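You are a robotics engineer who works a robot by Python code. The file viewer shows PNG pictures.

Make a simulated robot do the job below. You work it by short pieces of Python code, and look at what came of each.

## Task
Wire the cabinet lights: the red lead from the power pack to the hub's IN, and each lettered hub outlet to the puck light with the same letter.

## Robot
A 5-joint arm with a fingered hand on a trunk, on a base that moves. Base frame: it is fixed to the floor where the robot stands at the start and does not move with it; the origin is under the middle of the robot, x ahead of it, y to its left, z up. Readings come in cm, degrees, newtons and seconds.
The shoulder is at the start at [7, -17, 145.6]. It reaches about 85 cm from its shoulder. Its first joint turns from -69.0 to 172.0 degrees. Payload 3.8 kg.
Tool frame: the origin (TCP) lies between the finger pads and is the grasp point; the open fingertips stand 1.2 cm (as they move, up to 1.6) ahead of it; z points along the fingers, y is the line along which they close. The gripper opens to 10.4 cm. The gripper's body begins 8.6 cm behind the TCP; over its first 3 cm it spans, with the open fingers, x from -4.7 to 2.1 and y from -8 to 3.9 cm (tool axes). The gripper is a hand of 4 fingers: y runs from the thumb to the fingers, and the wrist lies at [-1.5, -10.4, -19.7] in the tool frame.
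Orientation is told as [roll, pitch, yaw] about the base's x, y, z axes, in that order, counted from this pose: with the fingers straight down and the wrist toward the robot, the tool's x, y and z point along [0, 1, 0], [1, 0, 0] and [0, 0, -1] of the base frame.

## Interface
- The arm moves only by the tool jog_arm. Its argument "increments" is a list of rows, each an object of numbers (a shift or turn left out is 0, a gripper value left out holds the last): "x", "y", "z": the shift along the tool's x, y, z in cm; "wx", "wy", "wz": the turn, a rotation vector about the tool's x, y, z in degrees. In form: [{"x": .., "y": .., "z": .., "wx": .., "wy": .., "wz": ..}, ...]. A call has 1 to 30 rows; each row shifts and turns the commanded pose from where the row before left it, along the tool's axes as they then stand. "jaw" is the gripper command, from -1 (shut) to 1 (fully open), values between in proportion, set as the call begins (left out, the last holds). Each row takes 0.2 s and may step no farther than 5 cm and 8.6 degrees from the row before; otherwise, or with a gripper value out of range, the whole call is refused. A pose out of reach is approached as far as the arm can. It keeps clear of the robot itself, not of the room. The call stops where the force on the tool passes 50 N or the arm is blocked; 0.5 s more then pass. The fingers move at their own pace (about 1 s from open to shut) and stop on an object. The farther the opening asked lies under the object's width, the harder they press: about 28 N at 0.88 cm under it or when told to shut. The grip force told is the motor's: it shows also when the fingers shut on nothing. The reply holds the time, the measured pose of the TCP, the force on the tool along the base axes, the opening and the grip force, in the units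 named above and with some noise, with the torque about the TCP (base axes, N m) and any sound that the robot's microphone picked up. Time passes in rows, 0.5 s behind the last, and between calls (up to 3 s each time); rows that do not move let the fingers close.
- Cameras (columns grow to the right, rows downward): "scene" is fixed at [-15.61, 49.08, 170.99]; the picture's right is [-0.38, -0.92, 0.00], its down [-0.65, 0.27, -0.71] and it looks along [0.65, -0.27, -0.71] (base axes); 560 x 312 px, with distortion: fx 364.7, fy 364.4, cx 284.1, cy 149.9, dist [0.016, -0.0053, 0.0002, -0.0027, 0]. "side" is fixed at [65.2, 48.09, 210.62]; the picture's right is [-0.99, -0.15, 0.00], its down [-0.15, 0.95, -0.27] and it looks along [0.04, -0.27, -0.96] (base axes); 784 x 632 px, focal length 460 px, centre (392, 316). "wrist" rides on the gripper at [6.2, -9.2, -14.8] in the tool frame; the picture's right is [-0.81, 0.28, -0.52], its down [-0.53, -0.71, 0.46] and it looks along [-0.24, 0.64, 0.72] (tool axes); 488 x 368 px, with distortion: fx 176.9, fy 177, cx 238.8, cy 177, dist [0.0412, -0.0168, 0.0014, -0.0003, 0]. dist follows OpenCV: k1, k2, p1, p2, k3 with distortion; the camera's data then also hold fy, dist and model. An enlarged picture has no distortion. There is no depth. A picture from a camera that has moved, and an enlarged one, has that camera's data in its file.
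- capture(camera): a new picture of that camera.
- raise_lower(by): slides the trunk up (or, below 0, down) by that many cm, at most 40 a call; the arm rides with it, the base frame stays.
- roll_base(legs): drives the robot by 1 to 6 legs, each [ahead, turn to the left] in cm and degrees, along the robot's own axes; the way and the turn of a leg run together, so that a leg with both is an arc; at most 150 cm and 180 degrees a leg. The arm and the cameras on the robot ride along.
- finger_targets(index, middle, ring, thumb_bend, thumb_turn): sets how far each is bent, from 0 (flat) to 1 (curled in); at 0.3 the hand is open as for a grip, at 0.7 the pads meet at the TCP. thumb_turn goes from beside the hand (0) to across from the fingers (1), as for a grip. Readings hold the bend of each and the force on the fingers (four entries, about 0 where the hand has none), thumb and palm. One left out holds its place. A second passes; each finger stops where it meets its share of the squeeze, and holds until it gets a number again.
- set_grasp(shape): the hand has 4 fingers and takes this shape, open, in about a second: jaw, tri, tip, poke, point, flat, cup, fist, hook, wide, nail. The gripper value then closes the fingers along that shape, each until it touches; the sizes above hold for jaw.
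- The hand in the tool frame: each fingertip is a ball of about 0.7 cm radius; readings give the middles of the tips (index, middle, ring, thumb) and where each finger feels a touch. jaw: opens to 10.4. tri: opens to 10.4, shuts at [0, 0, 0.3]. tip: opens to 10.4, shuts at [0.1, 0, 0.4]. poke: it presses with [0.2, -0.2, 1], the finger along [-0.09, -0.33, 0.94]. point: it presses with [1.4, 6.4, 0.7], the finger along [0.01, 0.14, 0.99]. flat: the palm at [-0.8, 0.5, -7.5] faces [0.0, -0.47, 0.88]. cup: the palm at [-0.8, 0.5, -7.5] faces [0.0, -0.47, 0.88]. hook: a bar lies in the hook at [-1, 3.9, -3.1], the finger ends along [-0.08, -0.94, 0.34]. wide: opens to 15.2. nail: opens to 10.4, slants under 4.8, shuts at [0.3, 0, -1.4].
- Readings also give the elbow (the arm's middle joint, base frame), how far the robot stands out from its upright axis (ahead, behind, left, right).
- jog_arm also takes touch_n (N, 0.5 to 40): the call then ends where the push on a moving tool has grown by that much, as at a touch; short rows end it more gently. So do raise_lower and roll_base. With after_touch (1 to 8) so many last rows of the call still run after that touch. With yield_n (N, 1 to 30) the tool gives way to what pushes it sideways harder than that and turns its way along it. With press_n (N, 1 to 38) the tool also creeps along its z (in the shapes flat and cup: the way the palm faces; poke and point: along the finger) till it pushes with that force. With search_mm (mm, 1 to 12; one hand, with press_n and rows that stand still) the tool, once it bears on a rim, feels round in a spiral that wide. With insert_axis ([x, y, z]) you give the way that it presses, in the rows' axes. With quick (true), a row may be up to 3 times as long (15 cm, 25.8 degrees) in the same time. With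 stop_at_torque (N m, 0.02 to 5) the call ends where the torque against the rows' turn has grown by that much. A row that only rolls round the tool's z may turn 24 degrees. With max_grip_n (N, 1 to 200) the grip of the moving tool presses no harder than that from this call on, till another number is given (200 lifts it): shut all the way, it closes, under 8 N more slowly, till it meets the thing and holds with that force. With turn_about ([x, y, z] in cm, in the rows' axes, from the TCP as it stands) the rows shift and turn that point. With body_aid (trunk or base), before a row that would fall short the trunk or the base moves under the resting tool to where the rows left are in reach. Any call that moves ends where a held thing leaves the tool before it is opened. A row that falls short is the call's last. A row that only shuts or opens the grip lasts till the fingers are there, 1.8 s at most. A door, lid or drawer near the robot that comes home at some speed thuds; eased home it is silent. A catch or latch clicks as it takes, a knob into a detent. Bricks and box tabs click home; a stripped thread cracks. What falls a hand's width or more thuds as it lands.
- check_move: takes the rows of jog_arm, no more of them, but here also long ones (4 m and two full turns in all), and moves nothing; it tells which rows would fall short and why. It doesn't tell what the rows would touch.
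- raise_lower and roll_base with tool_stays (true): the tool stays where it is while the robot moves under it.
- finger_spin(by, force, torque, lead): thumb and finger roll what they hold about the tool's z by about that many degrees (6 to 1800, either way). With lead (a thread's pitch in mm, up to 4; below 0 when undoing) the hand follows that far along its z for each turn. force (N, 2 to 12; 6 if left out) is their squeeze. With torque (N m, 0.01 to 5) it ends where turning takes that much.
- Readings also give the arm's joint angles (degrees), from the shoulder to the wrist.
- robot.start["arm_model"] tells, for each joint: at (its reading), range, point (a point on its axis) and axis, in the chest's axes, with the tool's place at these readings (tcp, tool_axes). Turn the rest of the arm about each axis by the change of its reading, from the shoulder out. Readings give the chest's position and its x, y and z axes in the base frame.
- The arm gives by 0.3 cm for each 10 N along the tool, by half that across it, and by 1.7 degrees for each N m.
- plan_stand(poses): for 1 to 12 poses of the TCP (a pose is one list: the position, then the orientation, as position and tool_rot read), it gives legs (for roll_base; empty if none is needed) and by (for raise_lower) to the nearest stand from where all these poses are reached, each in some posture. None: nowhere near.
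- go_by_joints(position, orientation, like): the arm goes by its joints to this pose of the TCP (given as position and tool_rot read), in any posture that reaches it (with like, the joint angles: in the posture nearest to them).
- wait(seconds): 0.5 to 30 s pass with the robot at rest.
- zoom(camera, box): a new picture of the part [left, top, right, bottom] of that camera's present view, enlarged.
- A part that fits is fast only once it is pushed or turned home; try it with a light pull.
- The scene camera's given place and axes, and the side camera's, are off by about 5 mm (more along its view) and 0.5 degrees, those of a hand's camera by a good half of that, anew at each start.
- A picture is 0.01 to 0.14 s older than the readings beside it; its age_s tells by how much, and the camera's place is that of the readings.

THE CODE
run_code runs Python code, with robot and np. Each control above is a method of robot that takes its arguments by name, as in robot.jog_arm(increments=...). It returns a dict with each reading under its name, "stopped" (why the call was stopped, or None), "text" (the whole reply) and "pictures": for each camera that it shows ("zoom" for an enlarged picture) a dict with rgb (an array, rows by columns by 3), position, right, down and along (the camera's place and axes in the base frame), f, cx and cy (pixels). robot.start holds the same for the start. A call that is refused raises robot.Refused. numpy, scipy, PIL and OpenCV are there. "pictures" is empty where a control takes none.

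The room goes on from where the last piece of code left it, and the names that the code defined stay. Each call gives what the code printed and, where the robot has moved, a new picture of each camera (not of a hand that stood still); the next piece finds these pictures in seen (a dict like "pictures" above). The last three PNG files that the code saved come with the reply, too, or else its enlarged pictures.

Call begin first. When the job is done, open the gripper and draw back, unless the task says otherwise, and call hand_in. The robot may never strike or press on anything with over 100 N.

Request:
begin()

```text
The code runs in /workdir/runs/start0.
t: 0.0
position: [54.85, -46.9, 115.17]
tool_rot: [0.1, -0.1, 0.0]
ft_force: [0.7, -0.2, 0.2]
torque: [-0.01, -0.01, 0.02]
opening: 10.35
finger_force: 0.0
shape: jaw
bend: [0.3, 0.3, 0.3, 0.3, 0.97]
finger forces: [0.1, 0.1, 0.0, 0.0, 0.0, 0.1]
fingertips: [[0.61, 5.81, 0.28], [-1.14, 5.95, 0.44], [-2.9, 5.79, 0.0], [0.05, -5.9, 0.27]]
joint angles: [-53.0, 126.9, 0.0, 85.1, 0.0, 4.9, 126.9]
elbow: [25.18, -44.08, 155.53]
trunk travel left (down, up): [-90.8, 3.2]
robot x, y, heading: [-0.11, -0.02, -0.2]
stands out: [62.5, 27.2, 30.9, 53.7]
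chest position: [0.07, -0.07, 145.54]
chest axes: [[1.0, 0.0, -0.0001], [0.0, 1.0, 0.0003], [0.0001, -0.0003, 1.0]]
at 0 s; pictures: scene, wrist, side
```

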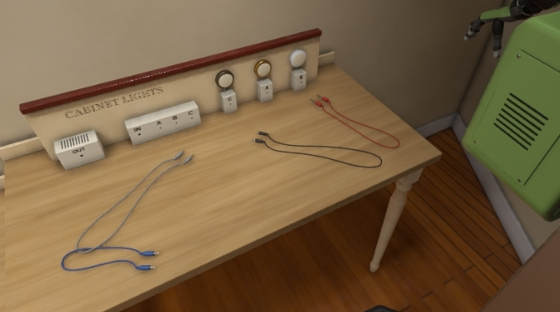

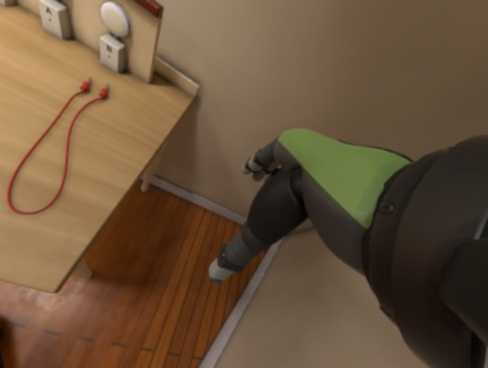

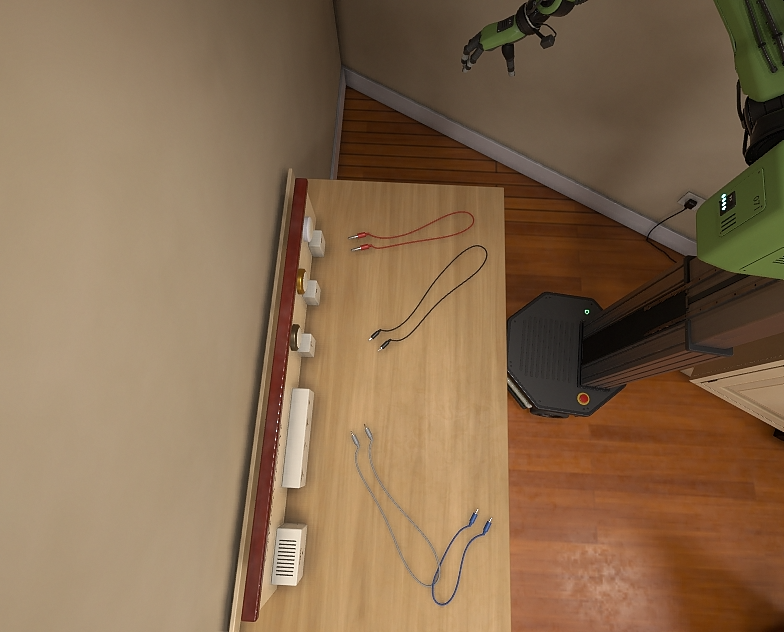

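```python
import json, pprint
print({k:(v if k!='pictures' else list(v)) for k,v in robot.start.items() if k!='text'})
for c,p in robot.start['pictures'].items():
    print(c,{k:v for k,v in p.items() if k!='rgb'})
r=robot.zoom(camera='scene',box=[40,90,220,190])
r=robot.zoom(camera='scene',box=[200,35,340,125])
r=robot.zoom(camera='side',box=[270,200,400,370])
```

```text
{'stopped': None, 't': 0.0, 'position': [54.85, -46.9, 115.17], 'tool_rot': [0.1, -0.1, 0.0], 'ft_force': [0.7, -0.2, 0.2], 'torque': [-0.01, -0.01, 0.02], 'opening': 10.35, 'finger_force': 0.0, 'shape': 'jaw', 'bend': [0.3, 0.3, 0.3, 0.3, 0.97], 'finger forces': [0.1, 0.1, 0.0, 0.0, 0.0, 0.1], 'fingertips': [[0.61, 5.81, 0.28], [-1.14, 5.95, 0.44], [-2.9, 5.79, 0.0], [0.05, -5.9, 0.27]], 'joint angles': [-53.0, 126.9, 0.0, 85.1, 0.0, 4.9, 126.9], 'elbow': [25.18, -44.08, 155.53], 'trunk travel left (down, up)': [-90.8, 3.2], 'robot x, y, heading': [-0.11, -0.02, -0.2], 'stands out': [62.5, 27.2, 30.9, 53.7], 'chest position': [0.07, -0.07, 145.54], 'chest axes': [[1.0, 0.0, -0.0001], [0.0, 1.0, 0.0003], [0.0001, -0.0003, 1.0]], 'pictures': ['scene', 'wrist', 'side'], 'arm_model': {'at': [-53.0, 126.87, 0.0, 85.12, 0.0, 4.88, 126.87], 'range': [[-66.0, 170.0], [-23.0, 147.0], [0.0, 0.0], [2.0, 144.0], [0.0, 0.0], [-115.0, 115.0], [-172.0, 172.0]], 'point': [[6.99, -10.0, 0.01], [6.99, -16.92, 0.01], [11.87, -25.07, 3.69], [25.04, -44.08, 9.91], [32.12, -47.06, 4.24], [44.46, -48.38, -10.5], [47.77, -48.38, -14.9]], 'axis': [[0.0, -1.0, 0.0003], [-0.6019, 0.0002, 0.7986], [0.0, 0.0, 0.0], [0.6389, 0.6001, 0.4814], [0.0, 0.0, 0.0], [0.6389, 0.6001, 0.4814], [0.6019, -0.0002, -0.7986]], 'slides': [False, False, False, False, False, False, False], 'tcp': [54.91, -46.88, -30.23], 'tool_axes': [[0.0, 1.0, -0.0003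], [1.0, 0.0, 0.0001], [0.0001, -0.0003, -1.0]]}}
scene {'position': array([-15.61,  49.08, 170.99]), 'right': array([-0.3841, -0.9233,  0.    ]), 'down': array([-0.6522,  0.2713, -0.7078]), 'along': array([ 0.6535, -0.2718, -0.7064]), 'f': 364.7, 'cx': 284.1, 'cy': 149.9, 'fy': 364.4, 'dist': array([ 0.016 , -0.0053,  0.0002, -0.0027,  0.    ]), 'model': 'radial', 'age_s': 0.072}
wrist {'position': array([ 45.74, -40.52, 130.22]), 'right': array([ 0.2754, -0.8107,  0.5166]), 'down': array([-0.7129, -0.5327, -0.456 ]), 'along': array([ 0.6448, -0.2427, -0.7248]), 'f': 176.9, 'cx': 238.8, 'cy': 177.0, 'fy': 177.0, 'dist': array([ 0.0412, -0.0168,  0.0014, -0.0003,  0.    ]), 'model': 'radial', 'age_s': 0.043}
side {'position': array([ 65.2 ,  48.09, 210.62]), 'right': array([-0.9881, -0.1538,  0.    ]), 'down': array([-0.1479,  0.9507, -0.2724]), 'along': array([ 0.0419, -0.2692, -0.9622]), 'f': 460.3, 'cx': 392.0, 'cy': 316.0, 'age_s': 0.049}
at 0 s; pictures: 002_zoom.png, 003_zoom.png, 004_zoom.png
```

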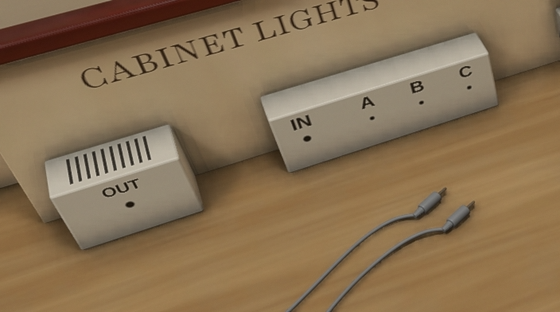

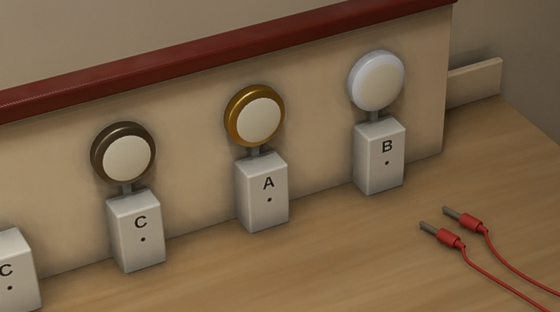

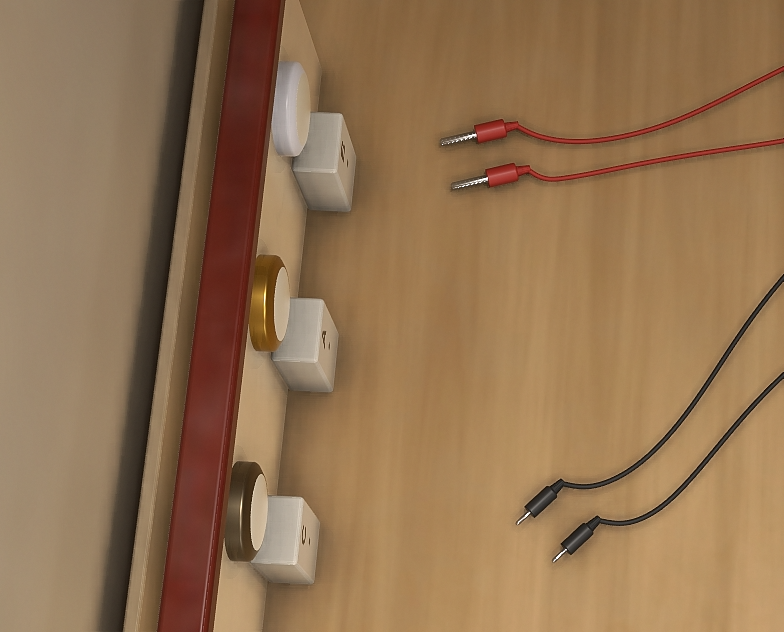

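```python
r=robot.zoom(camera='side',box=[260,380,420,600])
r=robot.zoom(camera='side',box=[400,490,520,620])
r=robot.zoom(camera='side',box=[330,180,510,370])
```

```text
at 0 s; pictures: 005_zoom.png, 006_zoom.png, 007_zoom.png
```

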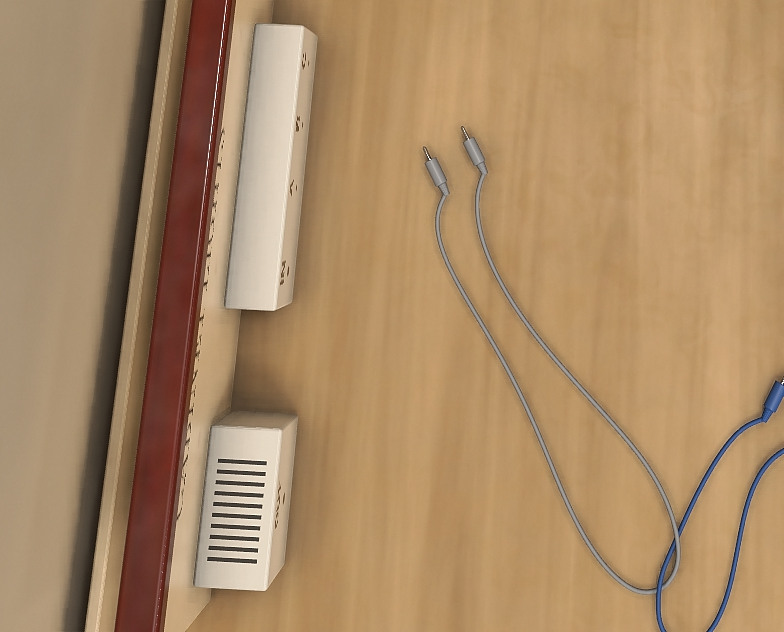

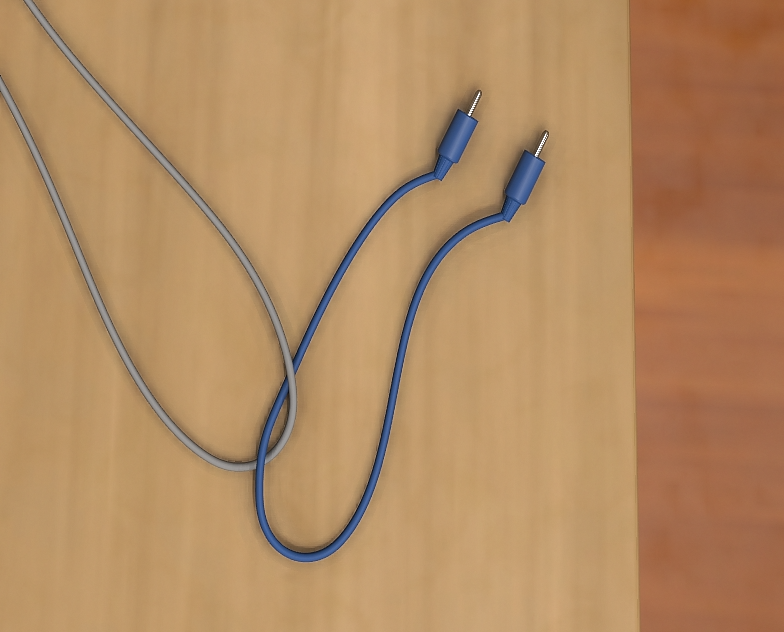

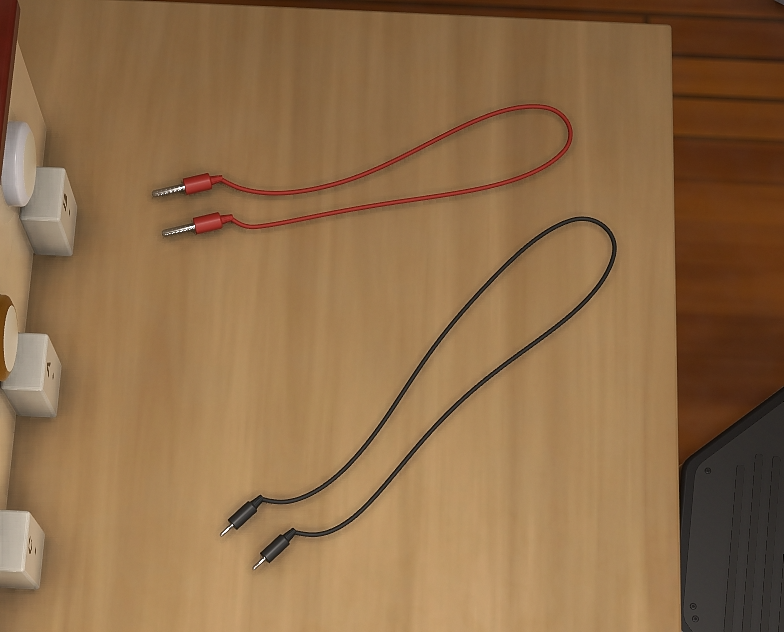

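```python
import cv2, os
from PIL import Image
from scipy.spatial.transform import Rotation as Rot
from scipy.optimize import least_squares
np.set_printoptions(precision=2,suppress=True,linewidth=150)
def ray(p,u,v):
    fx=p['f'];fy=p.get('fy',fx)
    if p.get('dist') is not None and np.any(np.array(p['dist'])!=0):
        K=np.array([[fx,0,p['cx']],[0,fy,p['cy']],[0,0,1.]])
        x,y=cv2.undistortPoints(np.array([[[u,v]]],float),K,np.array(p['dist'],float))[0,0]
    else:
        x=(u-p['cx'])/fx;y=(v-p['cy'])/fy
    d=np.array(p['along'])+x*np.array(p['right'])+y*np.array(p['down'])
    return np.array(p['position'],float),d/np.linalg.norm(d)
def proj(p,X):
    X=np.atleast_2d(np.array(X,float))-p['position']
    c=np.stack([X@p['right'],X@p['down'],X@p['along']],1)
    fx=p['f'];fy=p.get('fy',fx)
    K=np.array([[fx,0,p['cx']],[0,fy,p['cy']],[0,0,1.]])
    d=np.array(p['dist'],float) if p.get('dist') is not None else np.zeros(5)
    o=cv2.projectPoints(c,np.zeros(3),np.zeros(3),K,d)[0][:,0]
    return o[0] if len(o)==1 else o
def onz(p,u,v,z):
    o,d=ray(p,u,v);return o+d*(z-o[2])/d[2]
def onplane(p,u,v,P,n):
    o,d=ray(p,u,v);return o+d*((np.array(P)-o)@n)/(d@n)
def tri(*obs):
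    A=np.zeros((3,3));b=np.zeros(3);rs=[]
    for p,u,v in obs:
        o,d=ray(p,u,v);M=np.eye(3)-np.outer(d,d);A+=M;b+=M@o;rs.append((o,M))
    X=np.linalg.solve(A,b)
    return X,[round(float(np.linalg.norm(M@(X-o))),2) for o,M in rs]
def Z(cam,box):
    return robot.zoom(camera=cam,box=[int(b) for b in box])['pictures']['zoom']
def save(img,name,s=1):
    im=Image.fromarray(np.ascontiguousarray(img['rgb'] if isinstance(img,dict) else img).astype(np.uint8))
    if s!=1: im=im.resize((int(im.width*s),int(im.height*s)),Image.LANCZOS)
    im.save(name)
sc1=Z('scene',[40,90,220,190]); sc2=Z('scene',[200,35,340,125]); sd1=Z('side',[270,200,400,370]); sd2=Z('side',[260,380,420,600]); sd3=Z('side',[400,490,520,620]); sd4=Z('side',[330,180,510,370])
print({k:v for k,v in sc1.items() if k!='rgb'}, sc1['rgb'].shape)
print('red1 tip',tri((sc2,443,208),(sd1,441,143)))
print('red2 tip',tri((sc2,420,225),(sd1,452,186)))
print('grey1 tip',tri((sc1,445,189),(sd2,425,147)))
print('grey2 tip',tri((sc1,474,202),(sd2,463,127)))
print('holeB',tri((sc2,387,162),(sd1,347,163)))
print('holeA',tri((sc2,269,199),(sd1,329,346)))
print('holeC',tri((sc2,143,239),(sd1,310,542)))
print('hub top front L',tri((sc1,272,116),(sd2,277,309)))
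print('hub top front R',tri((sc1,488,50),(sd2,303,27)))
print('pack top front L',tri((sc1,54,194),(sd2,266,589)))
print('pack top front R',tri((sc1,183,156),(sd2,282,428)))
S=robot.start['pictures']
print('table corner',tri((S['scene'],441,155),(S['side'],504,187)))
for f in os.listdir('.'): print(f)
```

```text
{'position': array([-15.61,  49.08, 170.99]), 'right': array([-0.38, -0.92,  0.  ]), 'down': array([-0.65,  0.27, -0.71]), 'along': array([ 0.65, -0.27, -0.71]), 'f': 1138.3, 'cx': 756.3, 'cy': 186.8, 'age_s': 0.072} (312, 560, 3)
red1 tip (array([87.32, -8.31, 84.92]), [0.45, 0.45])
red2 tip (array([85.85, -4.82, 84.6 ]), [0.53, 0.53])
grey1 tip (array([76.4 , 46.36, 85.  ]), [0.44, 0.44])
grey2 tip (array([73.25, 43.99, 85.04]), [0.38, 0.38])
holeB (array([93.64, -4.04, 88.27]), [0.42, 0.42])
holeA (array([92.04, 10.93, 88.34]), [0.44, 0.44])
holeC (array([90.43, 25.87, 88.37]), [0.39, 0.39])
hub top front L (array([85.61, 61.15, 92.78]), [0.22, 0.22])
hub top front R (array([88.28, 37.83, 92.51]), [0.29, 0.29])
pack top front L (array([82.16, 81.88, 92.54]), [0.25, 0.25])
pack top front R (array([83.38, 70.15, 92.28]), [0.21, 0.21])
table corner (array([ 42.96, -33.2 ,  83.55]), [0.79, 0.79])
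now.json
.link
.new
.mark
.shown
printed.txt
pics
at 0 s; pictures: 011_zoom.png, 012_zoom.png, 013_zoom.png
```

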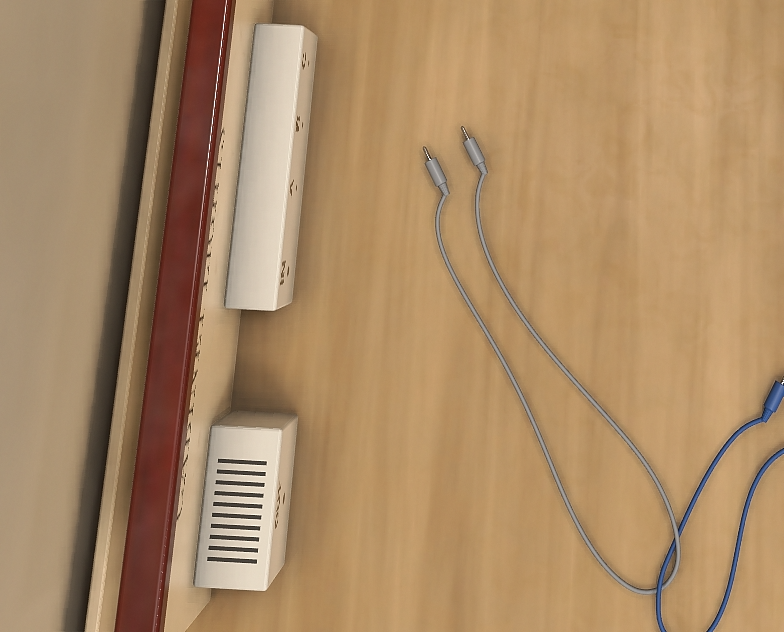

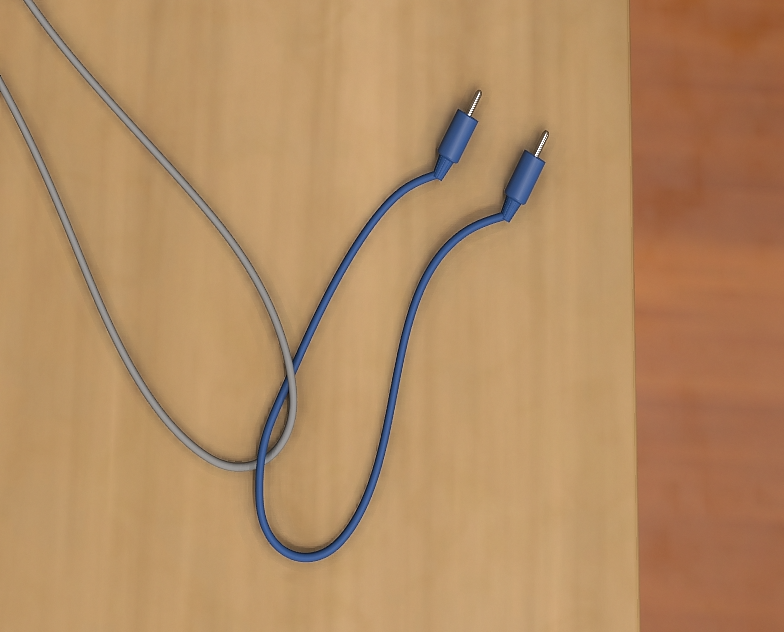

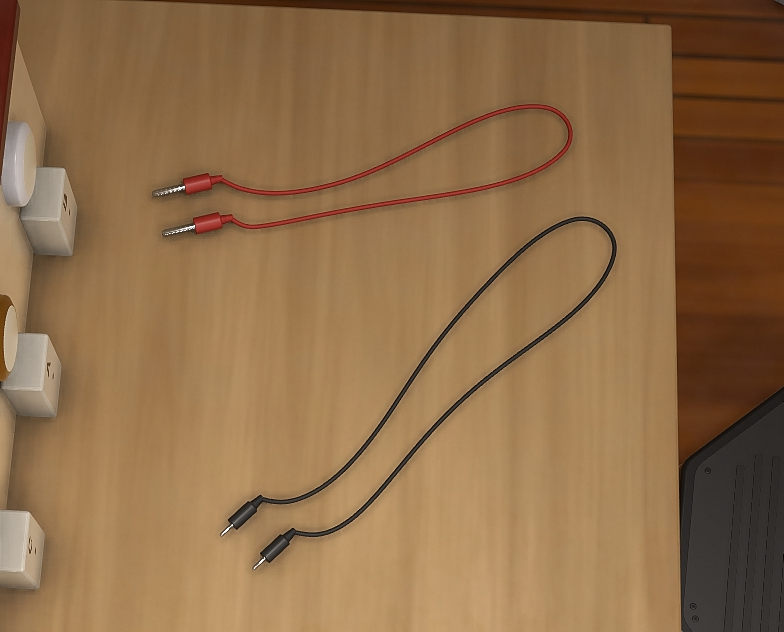

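```python
zt=84.7
def L(p,pts): 
    P=np.array([onz(p,u,v,zt) for u,v in pts]);return np.linalg.norm(np.diff(P,axis=0),axis=1).sum()
print('red',L(sd4,[(222,180),(245,190),(280,194),(330,185),(390,163),(450,131),(500,110),(535,105),(560,113),(571,134),(560,158),(525,176),(470,191),(390,204),(320,216),(255,227),(232,219)]))
print('black',L(sd4,[(261,499),(290,501),(330,481),(375,433),(420,365),(470,300),(520,250),(560,224),(585,218),(607,228),(615,250),(600,284),(560,322),(500,367),(440,420),(390,478),(350,521),(320,535),(294,532)]))
print('grey',L(sd2,[(446,193),(437,220),(445,260),(475,315),(515,385),(550,465),(580,530),(610,572),(645,592),(670,580),(679,545),(665,495),(630,440),(570,378),(520,315),(490,262),(477,210),(485,173)]))
print('blue',L(sd3,[(440,176),(400,192),(360,240),(320,308),(290,378),(265,440),(259,500),(272,540),(305,557),(340,542),(372,485),(393,400),(408,320),(430,268),(465,232),(508,216)]))
n=np.array([np.cos(np.radians(6.1)),np.sin(np.radians(6.1)),0])
for nm,uv in dict(IN=(307,138),A=(372,118),B=(421,102),C=(469,87)).items():
    print(nm,onplane(sc1,*uv,[85.61,61.15,92.78],n))
print('OUT',onplane(sc1,130,204,[82.16,81.88,92.54],n))
for nm,p,a,b,c in [('r1',sd1,(441,143),(476,133),(504,127)),('r2',sd1,(452,186),(487,178),(516,172)),('k1',sd1,(517,524),(529,511),(552,490)),('k2',sd1,(554,562),(566,548),(588,528)),('g1',sd2,(425,147),(431,161),(441,183)),('g2',sd2,(463,127),(469,141),(480,163)),('b1',sd3,(480,91),(469,115),(447,159)),('b2',sd3,(547,131),(536,155),(515,200))]:
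    A,B,C=[onz(p,*x,84.9) for x in (a,b,c)]
    print(nm,'tip',A,'body mid',(B+C)/2,'pin',np.linalg.norm(A-B).round(2),'body',np.linalg.norm(B-C).round(2),'yaw',np.degrees(np.arctan2(*(A-C)[1::-1])).round(1))
a=Z('side',[345,225,381,257]);b=Z('side',[362,324,398,356]);c=Z('scene',[120,95,210,145])
```

```text
red 68.62589215794087
black 84.24065286614257
grey 80.33177940420026
blue 42.56080546625239
IN [85.85 58.95 88.66]
A [86.59 52.   88.54]
B [87.17 46.55 88.58]
C [87.76 41.07 88.52]
OUT [82.71 76.71 88.52]
r1 tip [87.27 -8.8  84.9 ] body mid [ 83.58 -10.53  84.9 ] pin 2.92 body 2.3 yaw 24.4
r2 tip [85.74 -5.26 84.9 ] body mid [82.  -6.8 84.9] pin 2.86 body 2.36 yaw 22.3
k1 tip [76.02 21.09 84.9 ] body mid [74.57 19.02 84.9 ] pin 1.34 body 2.37 yaw 54.1
k2 tip [72.8  23.53 84.9 ] body mid [71.39 21.45 84.9 ] pin 1.39 body 2.25 yaw 54.6
g1 tip [76.41 45.92 84.9 ] body mid [75.02 47.96 84.9 ] pin 1.38 body 2.17 yaw -55.4
g2 tip [73.25 43.61 84.9 ] body mid [71.82 45.66 84.9 ] pin 1.38 body 2.22 yaw -54.6
b1 tip [41.27 59.78 84.9 ] body mid [42.17 62.16 84.9 ] pin 1.32 body 2.45 yaw -111.0
b2 tip [37.63 61.16 84.9 ] body mid [38.52 63.55 84.9 ] pin 1.32 body 2.46 yaw -110.4
at 0 s; pictures: 014_zoom.png, 015_zoom.png, 016_zoom.png
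```

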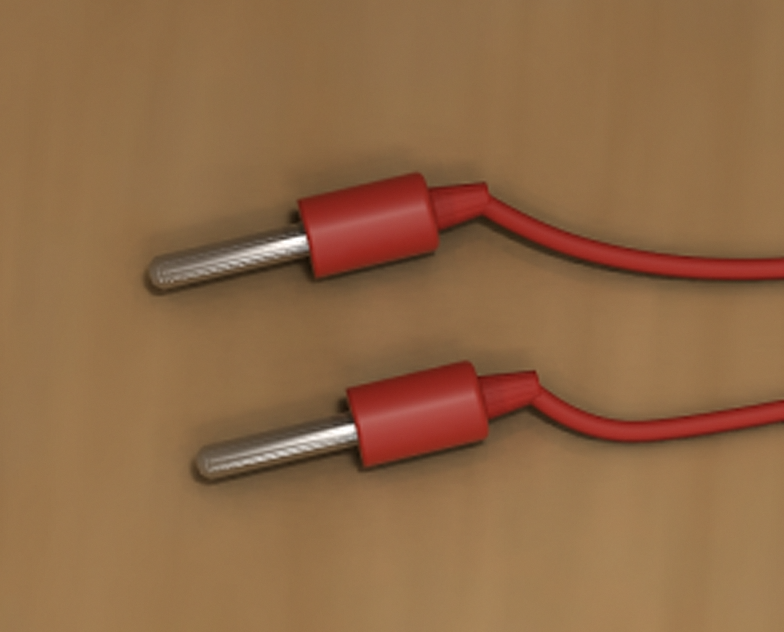

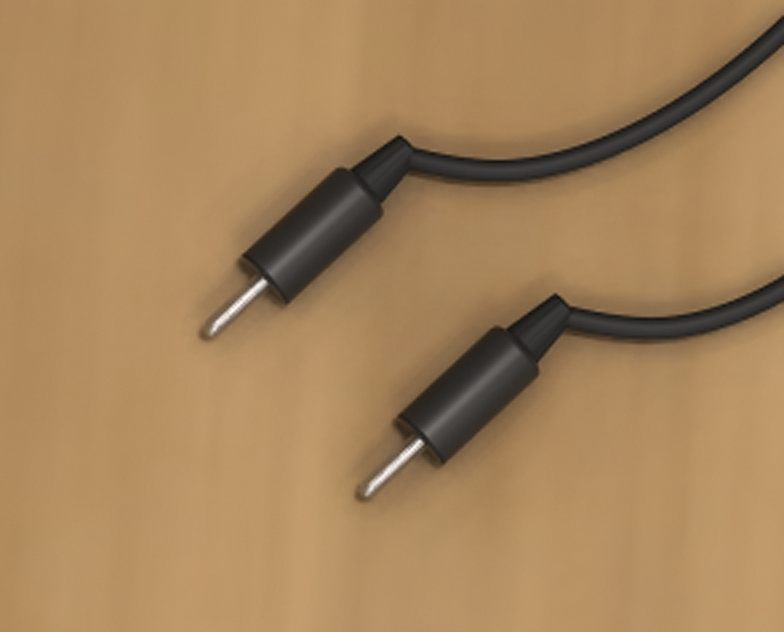

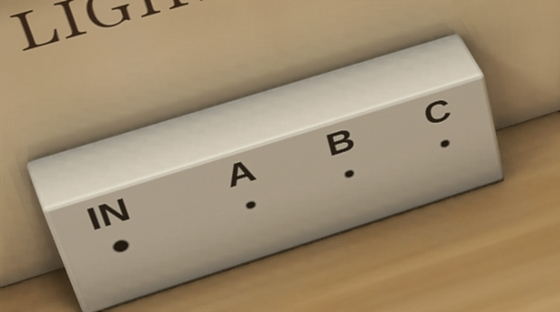

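```python
import time
AM=robot.start['arm_model']
JI=[0,1,3,5,6]
q0=np.array(AM['at'])[JI]; JP=np.array(AM['point'])[JI]; JA=np.array(AM['axis'])[JI]; JA/=np.linalg.norm(JA,axis=1)[:,None]
JR=np.array(AM['range'])[JI]
R0=np.array([[0,1,0],[1,0,0],[0,0,-1.]]).T
def rodr(a,t):
    K=np.array([[0,-a[2],a[1]],[a[2],0,-a[0]],[-a[1],a[0],0]]);return np.eye(3)+np.sin(t)*K+(1-np.cos(t))*K@K
def fk(q,full=False):
    R=np.eye(3);t=np.zeros(3);pts=[]
    for i in range(5):
        pts.append(R@JP[i]+t)
        Ri=rodr(JA[i],np.radians(q[i]-q0[i]));ti=JP[i]-Ri@JP[i]
        t=R@ti+t;R=R@Ri
    p=R@np.array(AM['tcp'])+t;Rt=R@np.array(AM['tool_axes']).T
    return (p,Rt,np.array(pts)) if full else (p,Rt)
def rot_of(rpy): return Rot.from_euler('xyz',rpy,degrees=True).as_matrix()@R0
def rpy_of(R): return Rot.from_matrix(R@R0.T).as_euler('xyz',degrees=True)
def Rz(a): return rodr(np.array([0,0,1.]),np.radians(a))
print(fk(q0,True))
print(fk([0,0,0,0,0],True))
print(fk([0,90,0,0,0],True))
a=Z('side',[440,0,590,100])
for s in ['tip','tri','nail','jaw']:
    pass
r=robot.check_move(increments=[{'y':10}]);print(r['text'])
r=robot.check_move(increments=[{'z':10}]);print(r['text'])
r=robot.check_move(increments=[{'x':10}]);print(r['text'])
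r=robot.check_move(increments=[{'wz':30}]);print(r)
```

```text
(array([ 54.91, -46.88, -30.23]), array([[ 0.,  1.,  0.],
       [ 1.,  0., -0.],
       [-0.,  0., -1.]]), array([[  6.99, -10.  ,   0.01],
       [  6.99, -16.92,   0.01],
       [ 25.04, -44.08,   9.91],
       [ 44.46, -48.38, -10.5 ],
       [ 47.77, -48.38, -14.9 ]]))
(array([  3.47, -15.43, -84.33]), array([[-0. ,  0.8, -0.6],
       [ 1. , -0. , -0. ],
       [-0. , -0.6, -0.8]]), array([[  6.99, -10.  ,   0.01],
       [  6.99, -16.92,   0.01],
       [  9.96, -16.93, -33.94],
       [  6.99, -16.93, -62.28],
       [  7.  , -16.93, -67.79]]))
(array([   3.47, -101.26,   -1.48]), array([[ 0. ,  0.8, -0.6],
       [-0. , -0.6, -0.8],
       [-1. ,  0. ,  0. ]]), array([[  6.99, -10.  ,   0.01],
       [  6.99, -16.92,   0.01],
       [  9.96, -50.87,   0.02],
       [  6.99, -79.22,   0.03],
       [  6.99, -84.72,   0.02]]))
would fall short: row 1 (row 1: the arm can't take that pose from this posture; short by 9.8 cm and 0.0 degrees; no clear posture reaches the last pose from here; it does with the base 10.0 cm ahead and 0.0 to the left; with body_aid the robot looks for a place from which the rows are in reach)
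fingertips at the last pose, as now bent (base frame): [[70.7, -46.3, 115.0], [70.8, -48.0, 114.9], [70.8, -49.7, 115.3], [59.0, -46.9, 115.1]]
would fall short: row 1 (row 1: the arm can't take that pose from this posture; short by 9.7 cm and 0.0 degrees; the last pose is in reach with the trunk moved by -10.0 cm; with body_aid the robot looks for a place from which the rows are in reach)
fingertips at the last pose, as now bent (base frame): [[60.7, -46.3, 105.0], [60.8, -48.0, 104.9], [60.8, -49.7, 105.3], [49.0, -46.9, 105.1]]
would fall short: row 1 (row 1: the arm can't take that pose from this posture; short by 7.5 cm and 0.0 degrees; no clear posture reaches the last pose from here; it does with the tool turned by [-30.0, 0.0, 0.0] degrees about the base axes; with body_aid the robot looks for a place from which the rows are in reach)
fingertips at the last pose, as now bent (base frame): [[60.7, -36.3, 115.0], [60.8, -38.0, 114.9], [60.8, -39.7, 115.3], [49.0, -36.9, 115.1]]
{'stopped': None, 'text': "would fall short: row 1 (row 1: the arm can't take that pose from this posture; short by 0.1 cm and 29.0 degrees; no clear posture reaches the last pose from here; it does with the tool turned by [-15.0, -26.0, 0.0] degrees about the base axes; with body_aid the robot looks for a place from which the rows are in reach)\nfingertips at the last pose, as now bent (base frame): [[60.2, -49.3, 115.0], [59.5, -50.8, 114.9], [58.6, -52.3, 115.3], [49.8, -44.0, 115.1]]", 'would fall short': "row 1 (row 1: the arm can't take that pose from this posture; short by 0.1 cm and 29.0 degrees; no clear posture reaches the last pose from here; it does with the tool turned by [-15.0, -26.0, 0.0] degrees about the base axes; with body_aid the robot looks for a place from which the rows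 are in reach)", 'fingertips at the last pose, as now bent (base frame)': [[60.2, -49.3, 115.0], [59.5, -50.8, 114.9], [58.6, -52.3, 115.3], [49.8, -44.0, 115.1]], 'pictures': {}}
at 0 s; pictures: scene, wrist, side, 017_zoom.png
```

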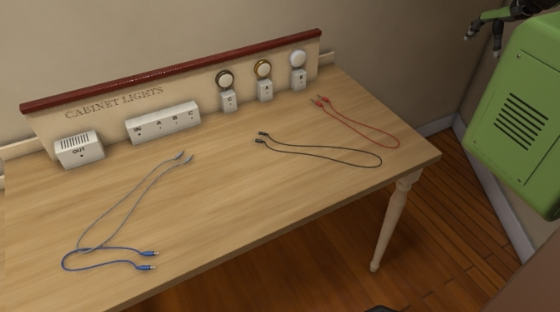

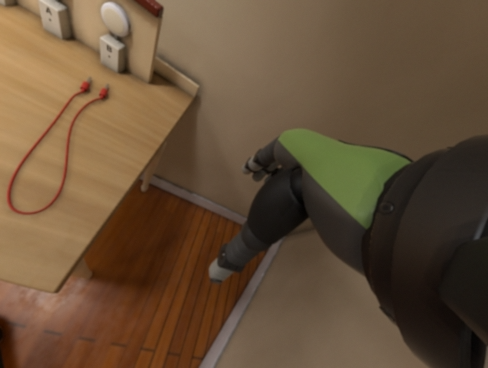

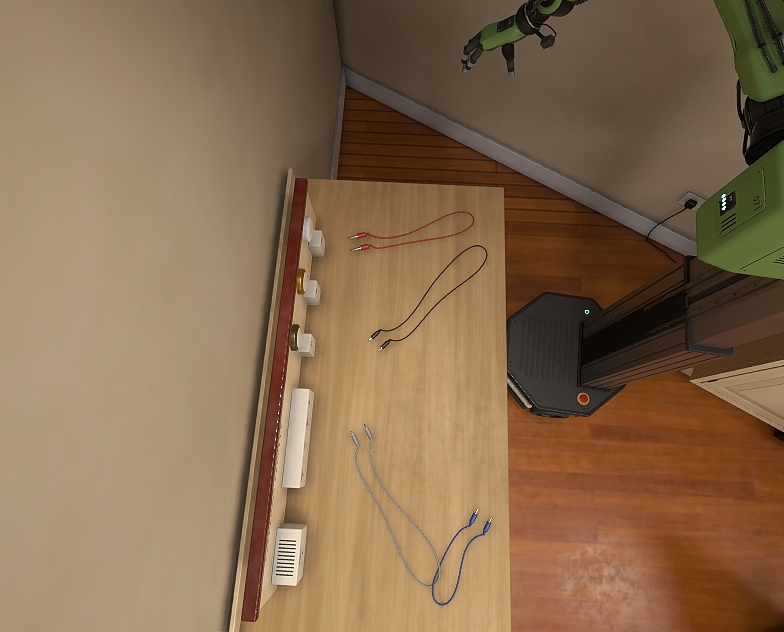

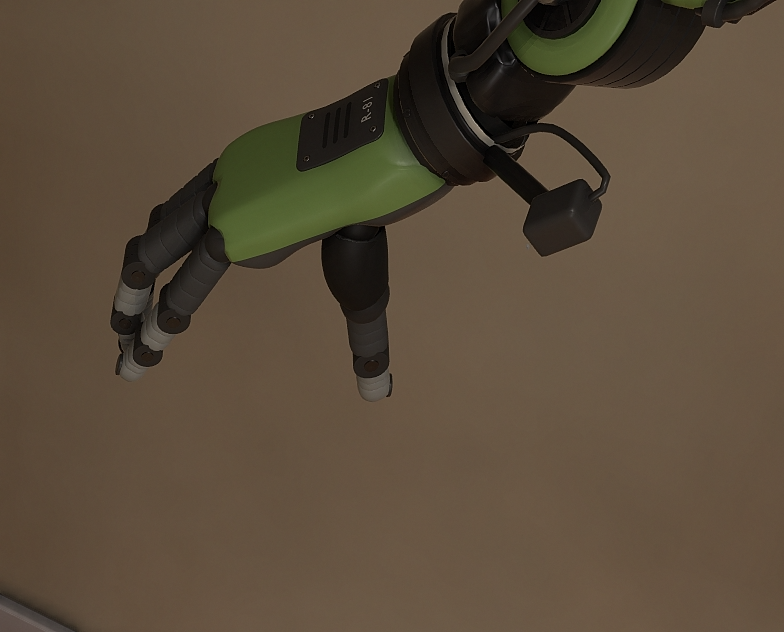

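```python
def show(r,keys=('stopped','position','tool_rot','ft_force','torque','opening','finger_force','bend','finger forces','fingertips','joint angles','robot x, y, heading','chest position')):
    print(' | '.join(f"{k}: {r.get(k)}" for k in keys))
def tile(ims,name,cols=2,s=1):
    ims=[i['rgb'] if isinstance(i,dict) else i for i in ims]
    h=max(i.shape[0] for i in ims);w=max(i.shape[1] for i in ims);rows=(len(ims)+cols-1)//cols
    o=np.zeros((h*rows,w*cols,3),np.uint8)
    for k,i in enumerate(ims): o[k//cols*h:k//cols*h+i.shape[0],k%cols*w:k%cols*w+i.shape[1]]=i
    save(o,name,s)
for s in ['tip','nail','tri']:
    ims=[]
    r=robot.set_grasp(shape=s);print(s);show(r,('opening','bend','fingertips'))
    for j in [-0.5,-0.8]:
        r=robot.jog_arm(increments=[{}]*5,jaw=j);show(r,('opening','bend','fingertips','position'))
    ims=[Z('side',[450,10,540,90]),Z('wrist',[160,90,400,290])]
    tile(ims,f'h_{s}.png')
```

```text
tip
opening: 10.3 | bend: [0.31, 0.9, 0.92, 0.3, 0.97] | fingertips: [[0.09, 5.77, 0.27], [-0.92, -0.29, -4.29], [-2.5, -0.66, -5.03], [0.05, -5.9, 0.27]]
opening: 2.72 | bend: [0.6, 0.93, 0.95, 0.6, 1.0] | fingertips: [[0.01, 1.87, 0.45], [-0.89, -0.41, -4.75], [-2.48, -0.64, -5.52], [0.08, -2.08, 0.23]] | position: [54.85, -46.91, 115.17]
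opening: 0.86 | bend: [0.65, 0.93, 0.95, 0.67, 1.0] | fingertips: [[0.04, 1.2, 0.43], [-0.89, -0.41, -4.75], [-2.48, -0.64, -5.52], [-0.04, -1.28, 0.34]] | position: [54.85, -46.91, 115.17]
nail
opening: 9.3 | bend: [0.33, 0.93, 0.95, 0.36, 0.98] | fingertips: [[0.03, 5.39, 0.41], [-0.89, -0.41, -4.75], [-2.48, -0.64, -5.52], [0.0, -5.9, 0.14]]
opening: 2.51 | bend: [0.71, 0.93, 0.95, 0.5, 1.0] | fingertips: [[0.27, 2.06, -1.34], [-0.89, -0.41, -4.75], [-2.48, -0.64, -5.52], [0.28, -2.14, -1.54]] | position: [54.85, -46.9, 115.17]
opening: 1.01 | bend: [0.73, 0.93, 0.95, 0.5, 1.0] | fingertips: [[0.28, 1.31, -1.32], [-0.89, -0.41, -4.75], [-2.48, -0.64, -5.52], [0.36, -1.3, -1.5]] | position: [54.85, -46.91, 115.17]
tri
opening: 9.44 | bend: [0.31, 0.34, 0.95, 0.34, 0.97] | fingertips: [[0.66, 5.61, 0.42], [-0.77, 5.29, 0.47], [-2.48, -0.64, -5.52], [0.12, -5.65, 0.23]]
opening: 2.41 | bend: [0.6, 0.6, 0.95, 0.61, 1.0] | fingertips: [[0.97, 2.02, 0.4], [-0.93, 2.0, 0.5], [-2.48, -0.63, -5.56], [0.04, -2.02, 0.26]] | position: [54.85, -46.9, 115.17]
opening: 0.99 | bend: [0.66, 0.66, 0.95, 0.66, 1.0] | fingertips: [[0.86, 1.22, 0.39], [-0.89, 1.18, 0.4], [-2.48, -0.63, -5.56], [-0.06, -1.33, 0.28]] | position: [54.85, -46.91, 115.17]
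at 16 s; pictures: scene, wrist, side, h_tip.png, h_nail.png, h_tri.png
```

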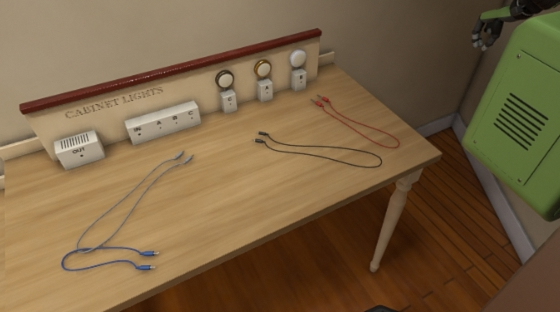

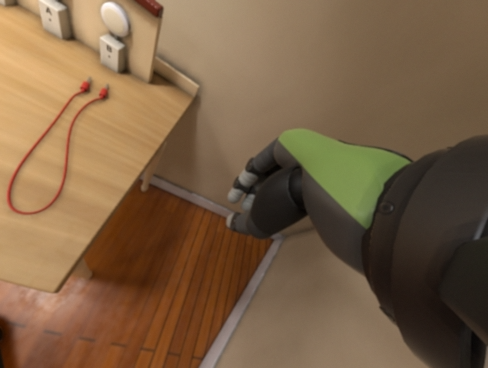

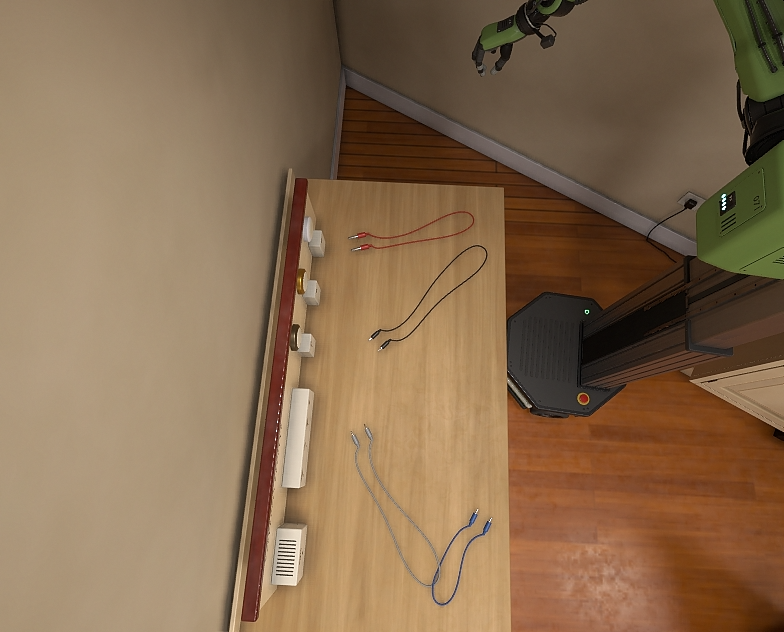

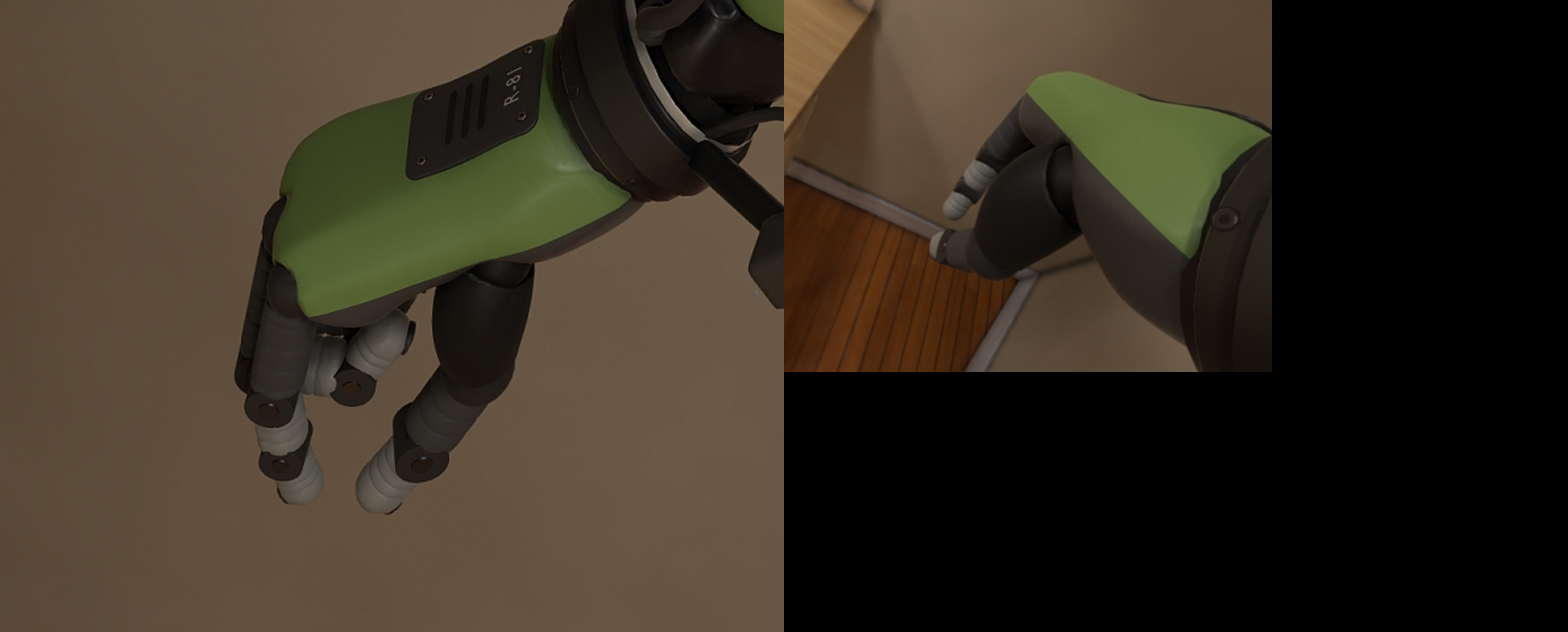

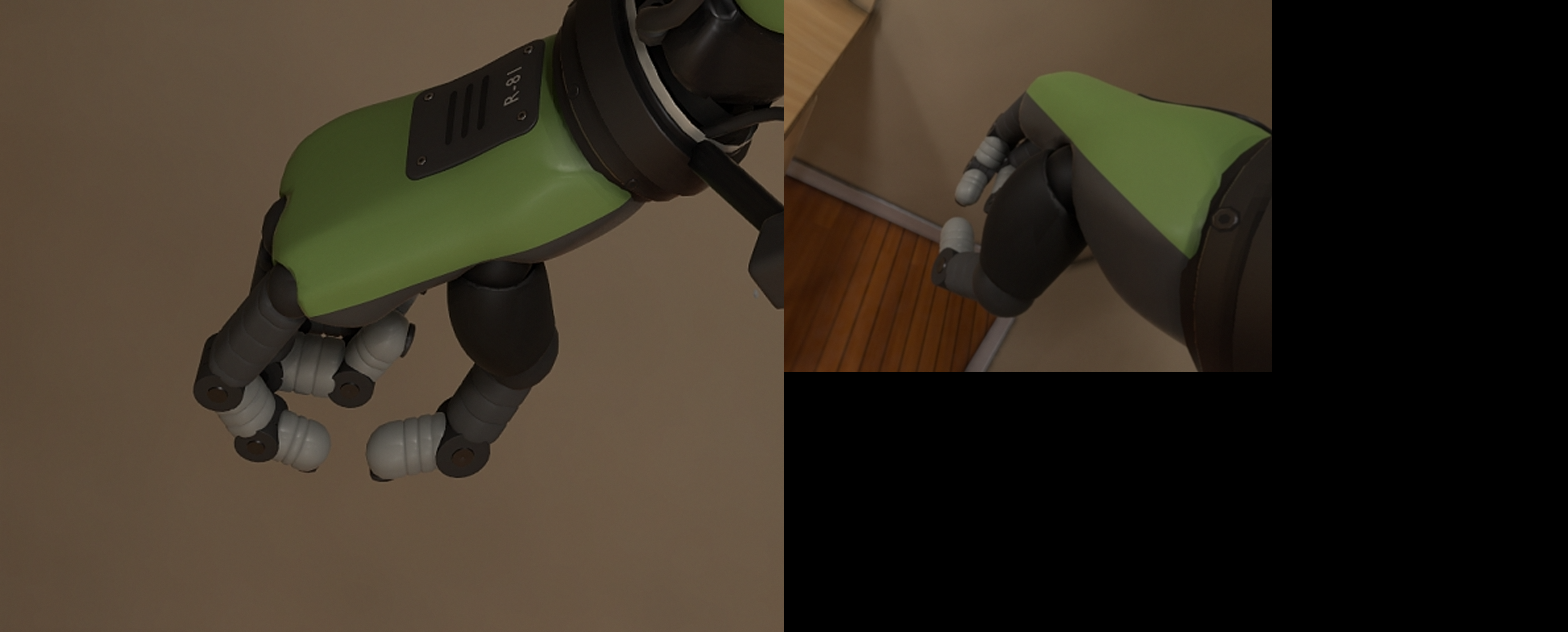

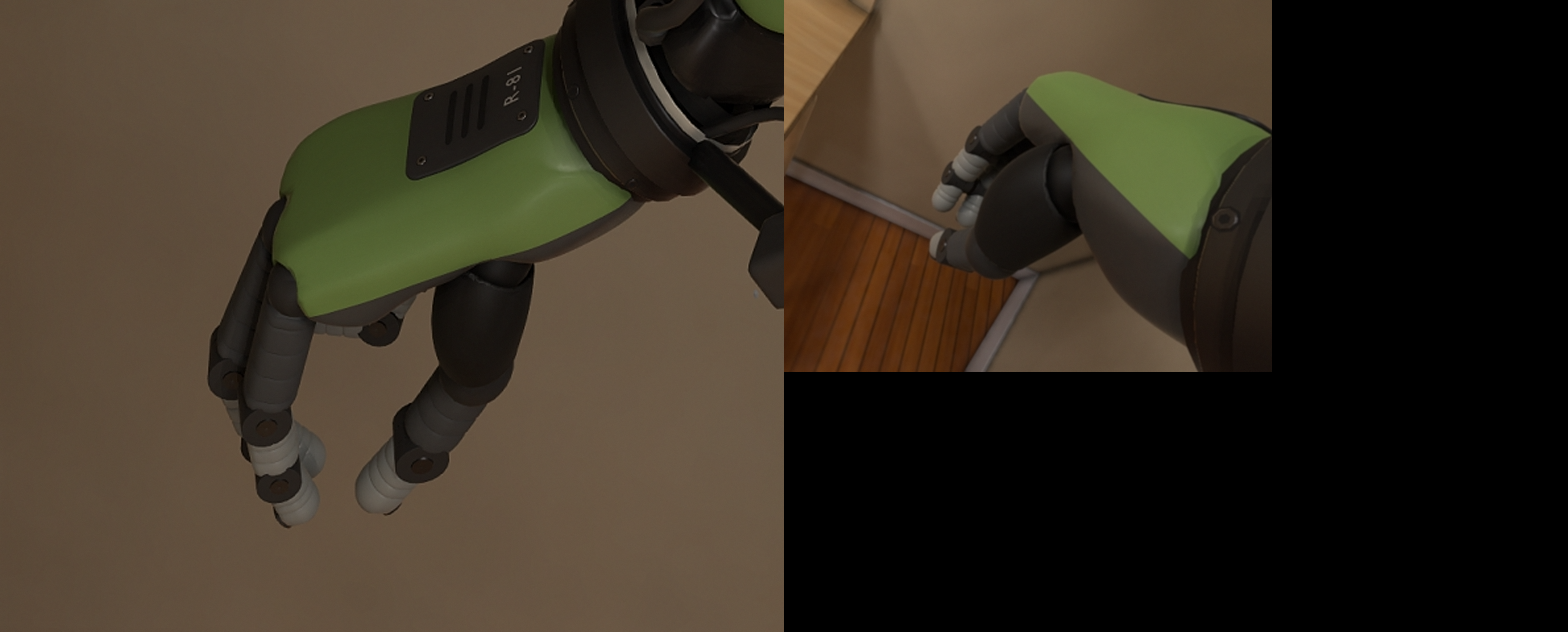

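```python
r=robot.set_grasp(shape='tip')
a=Z('side',[490,120,784,440]);save(a,'a.png')
b=Z('scene',[330,0,560,312]);save(b,'b.png')
S=robot.start['pictures'];sd=S['side'];sc=S['scene']
print('cabinet corner floor',onz(sd,692,380,0),onz(sd,784,437,0))
print('wall floor',onz(sd,346,86,0),onz(sd,690,253,0))
print('table edge',onz(sd,504,187,84.3),onz(sd,511,631,84.3),onz(sd,305,178,84.3))
print('rail R',tri((sc,321,33),(sd,306,179)),'rail L',tri((sc,22,110),(sd,255,621)))
print('leg',onz(sc,374,270,0))
print('hub back top R',tri((sc1,476,33),(sd2,256,25)),'hub back top L',tri((sc1,262,98),(sd2,226,307)))
print('puck box B top',tri((sc2,354,125),(sd1,296,171)),tri((sc2,367,142),(sd1,339,174)))
print('puck B centre',tri((sc2,379,83),(sd1,303,110)))
```

```text
cabinet corner floor [-65.93  -1.88   0.  ] [-105.62   17.48    0.  ]
wall floor [ 119.9  -137.74   -0.  ] [-66.32 -65.52   0.  ]
table edge [ 42.8  -33.63  84.3 ] [30.58 85.66 84.3 ] [104.36 -27.25  84.3 ]
rail R (array([ 97.59, -13.74, 105.29]), [0.65, 0.65]) rail L (array([ 86.94,  85.38, 106.19]), [0.13, 0.13])
leg [ 47.03 -25.59   0.  ]
hub back top R (array([92.56, 38.28, 92.  ]), [0.31, 0.31]) hub back top L (array([90.03, 61.85, 92.  ]), [0.33, 0.33])
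puck box B top (array([96.35, -1.06, 92.31]), [0.43, 0.43]) (array([93.21, -1.37, 91.94]), [0.52, 0.52])
puck B centre (array([95.43, -3.59, 97.62]), [0.46, 0.46])
at 17 s; pictures: scene, wrist, side, a.png, b.png
```

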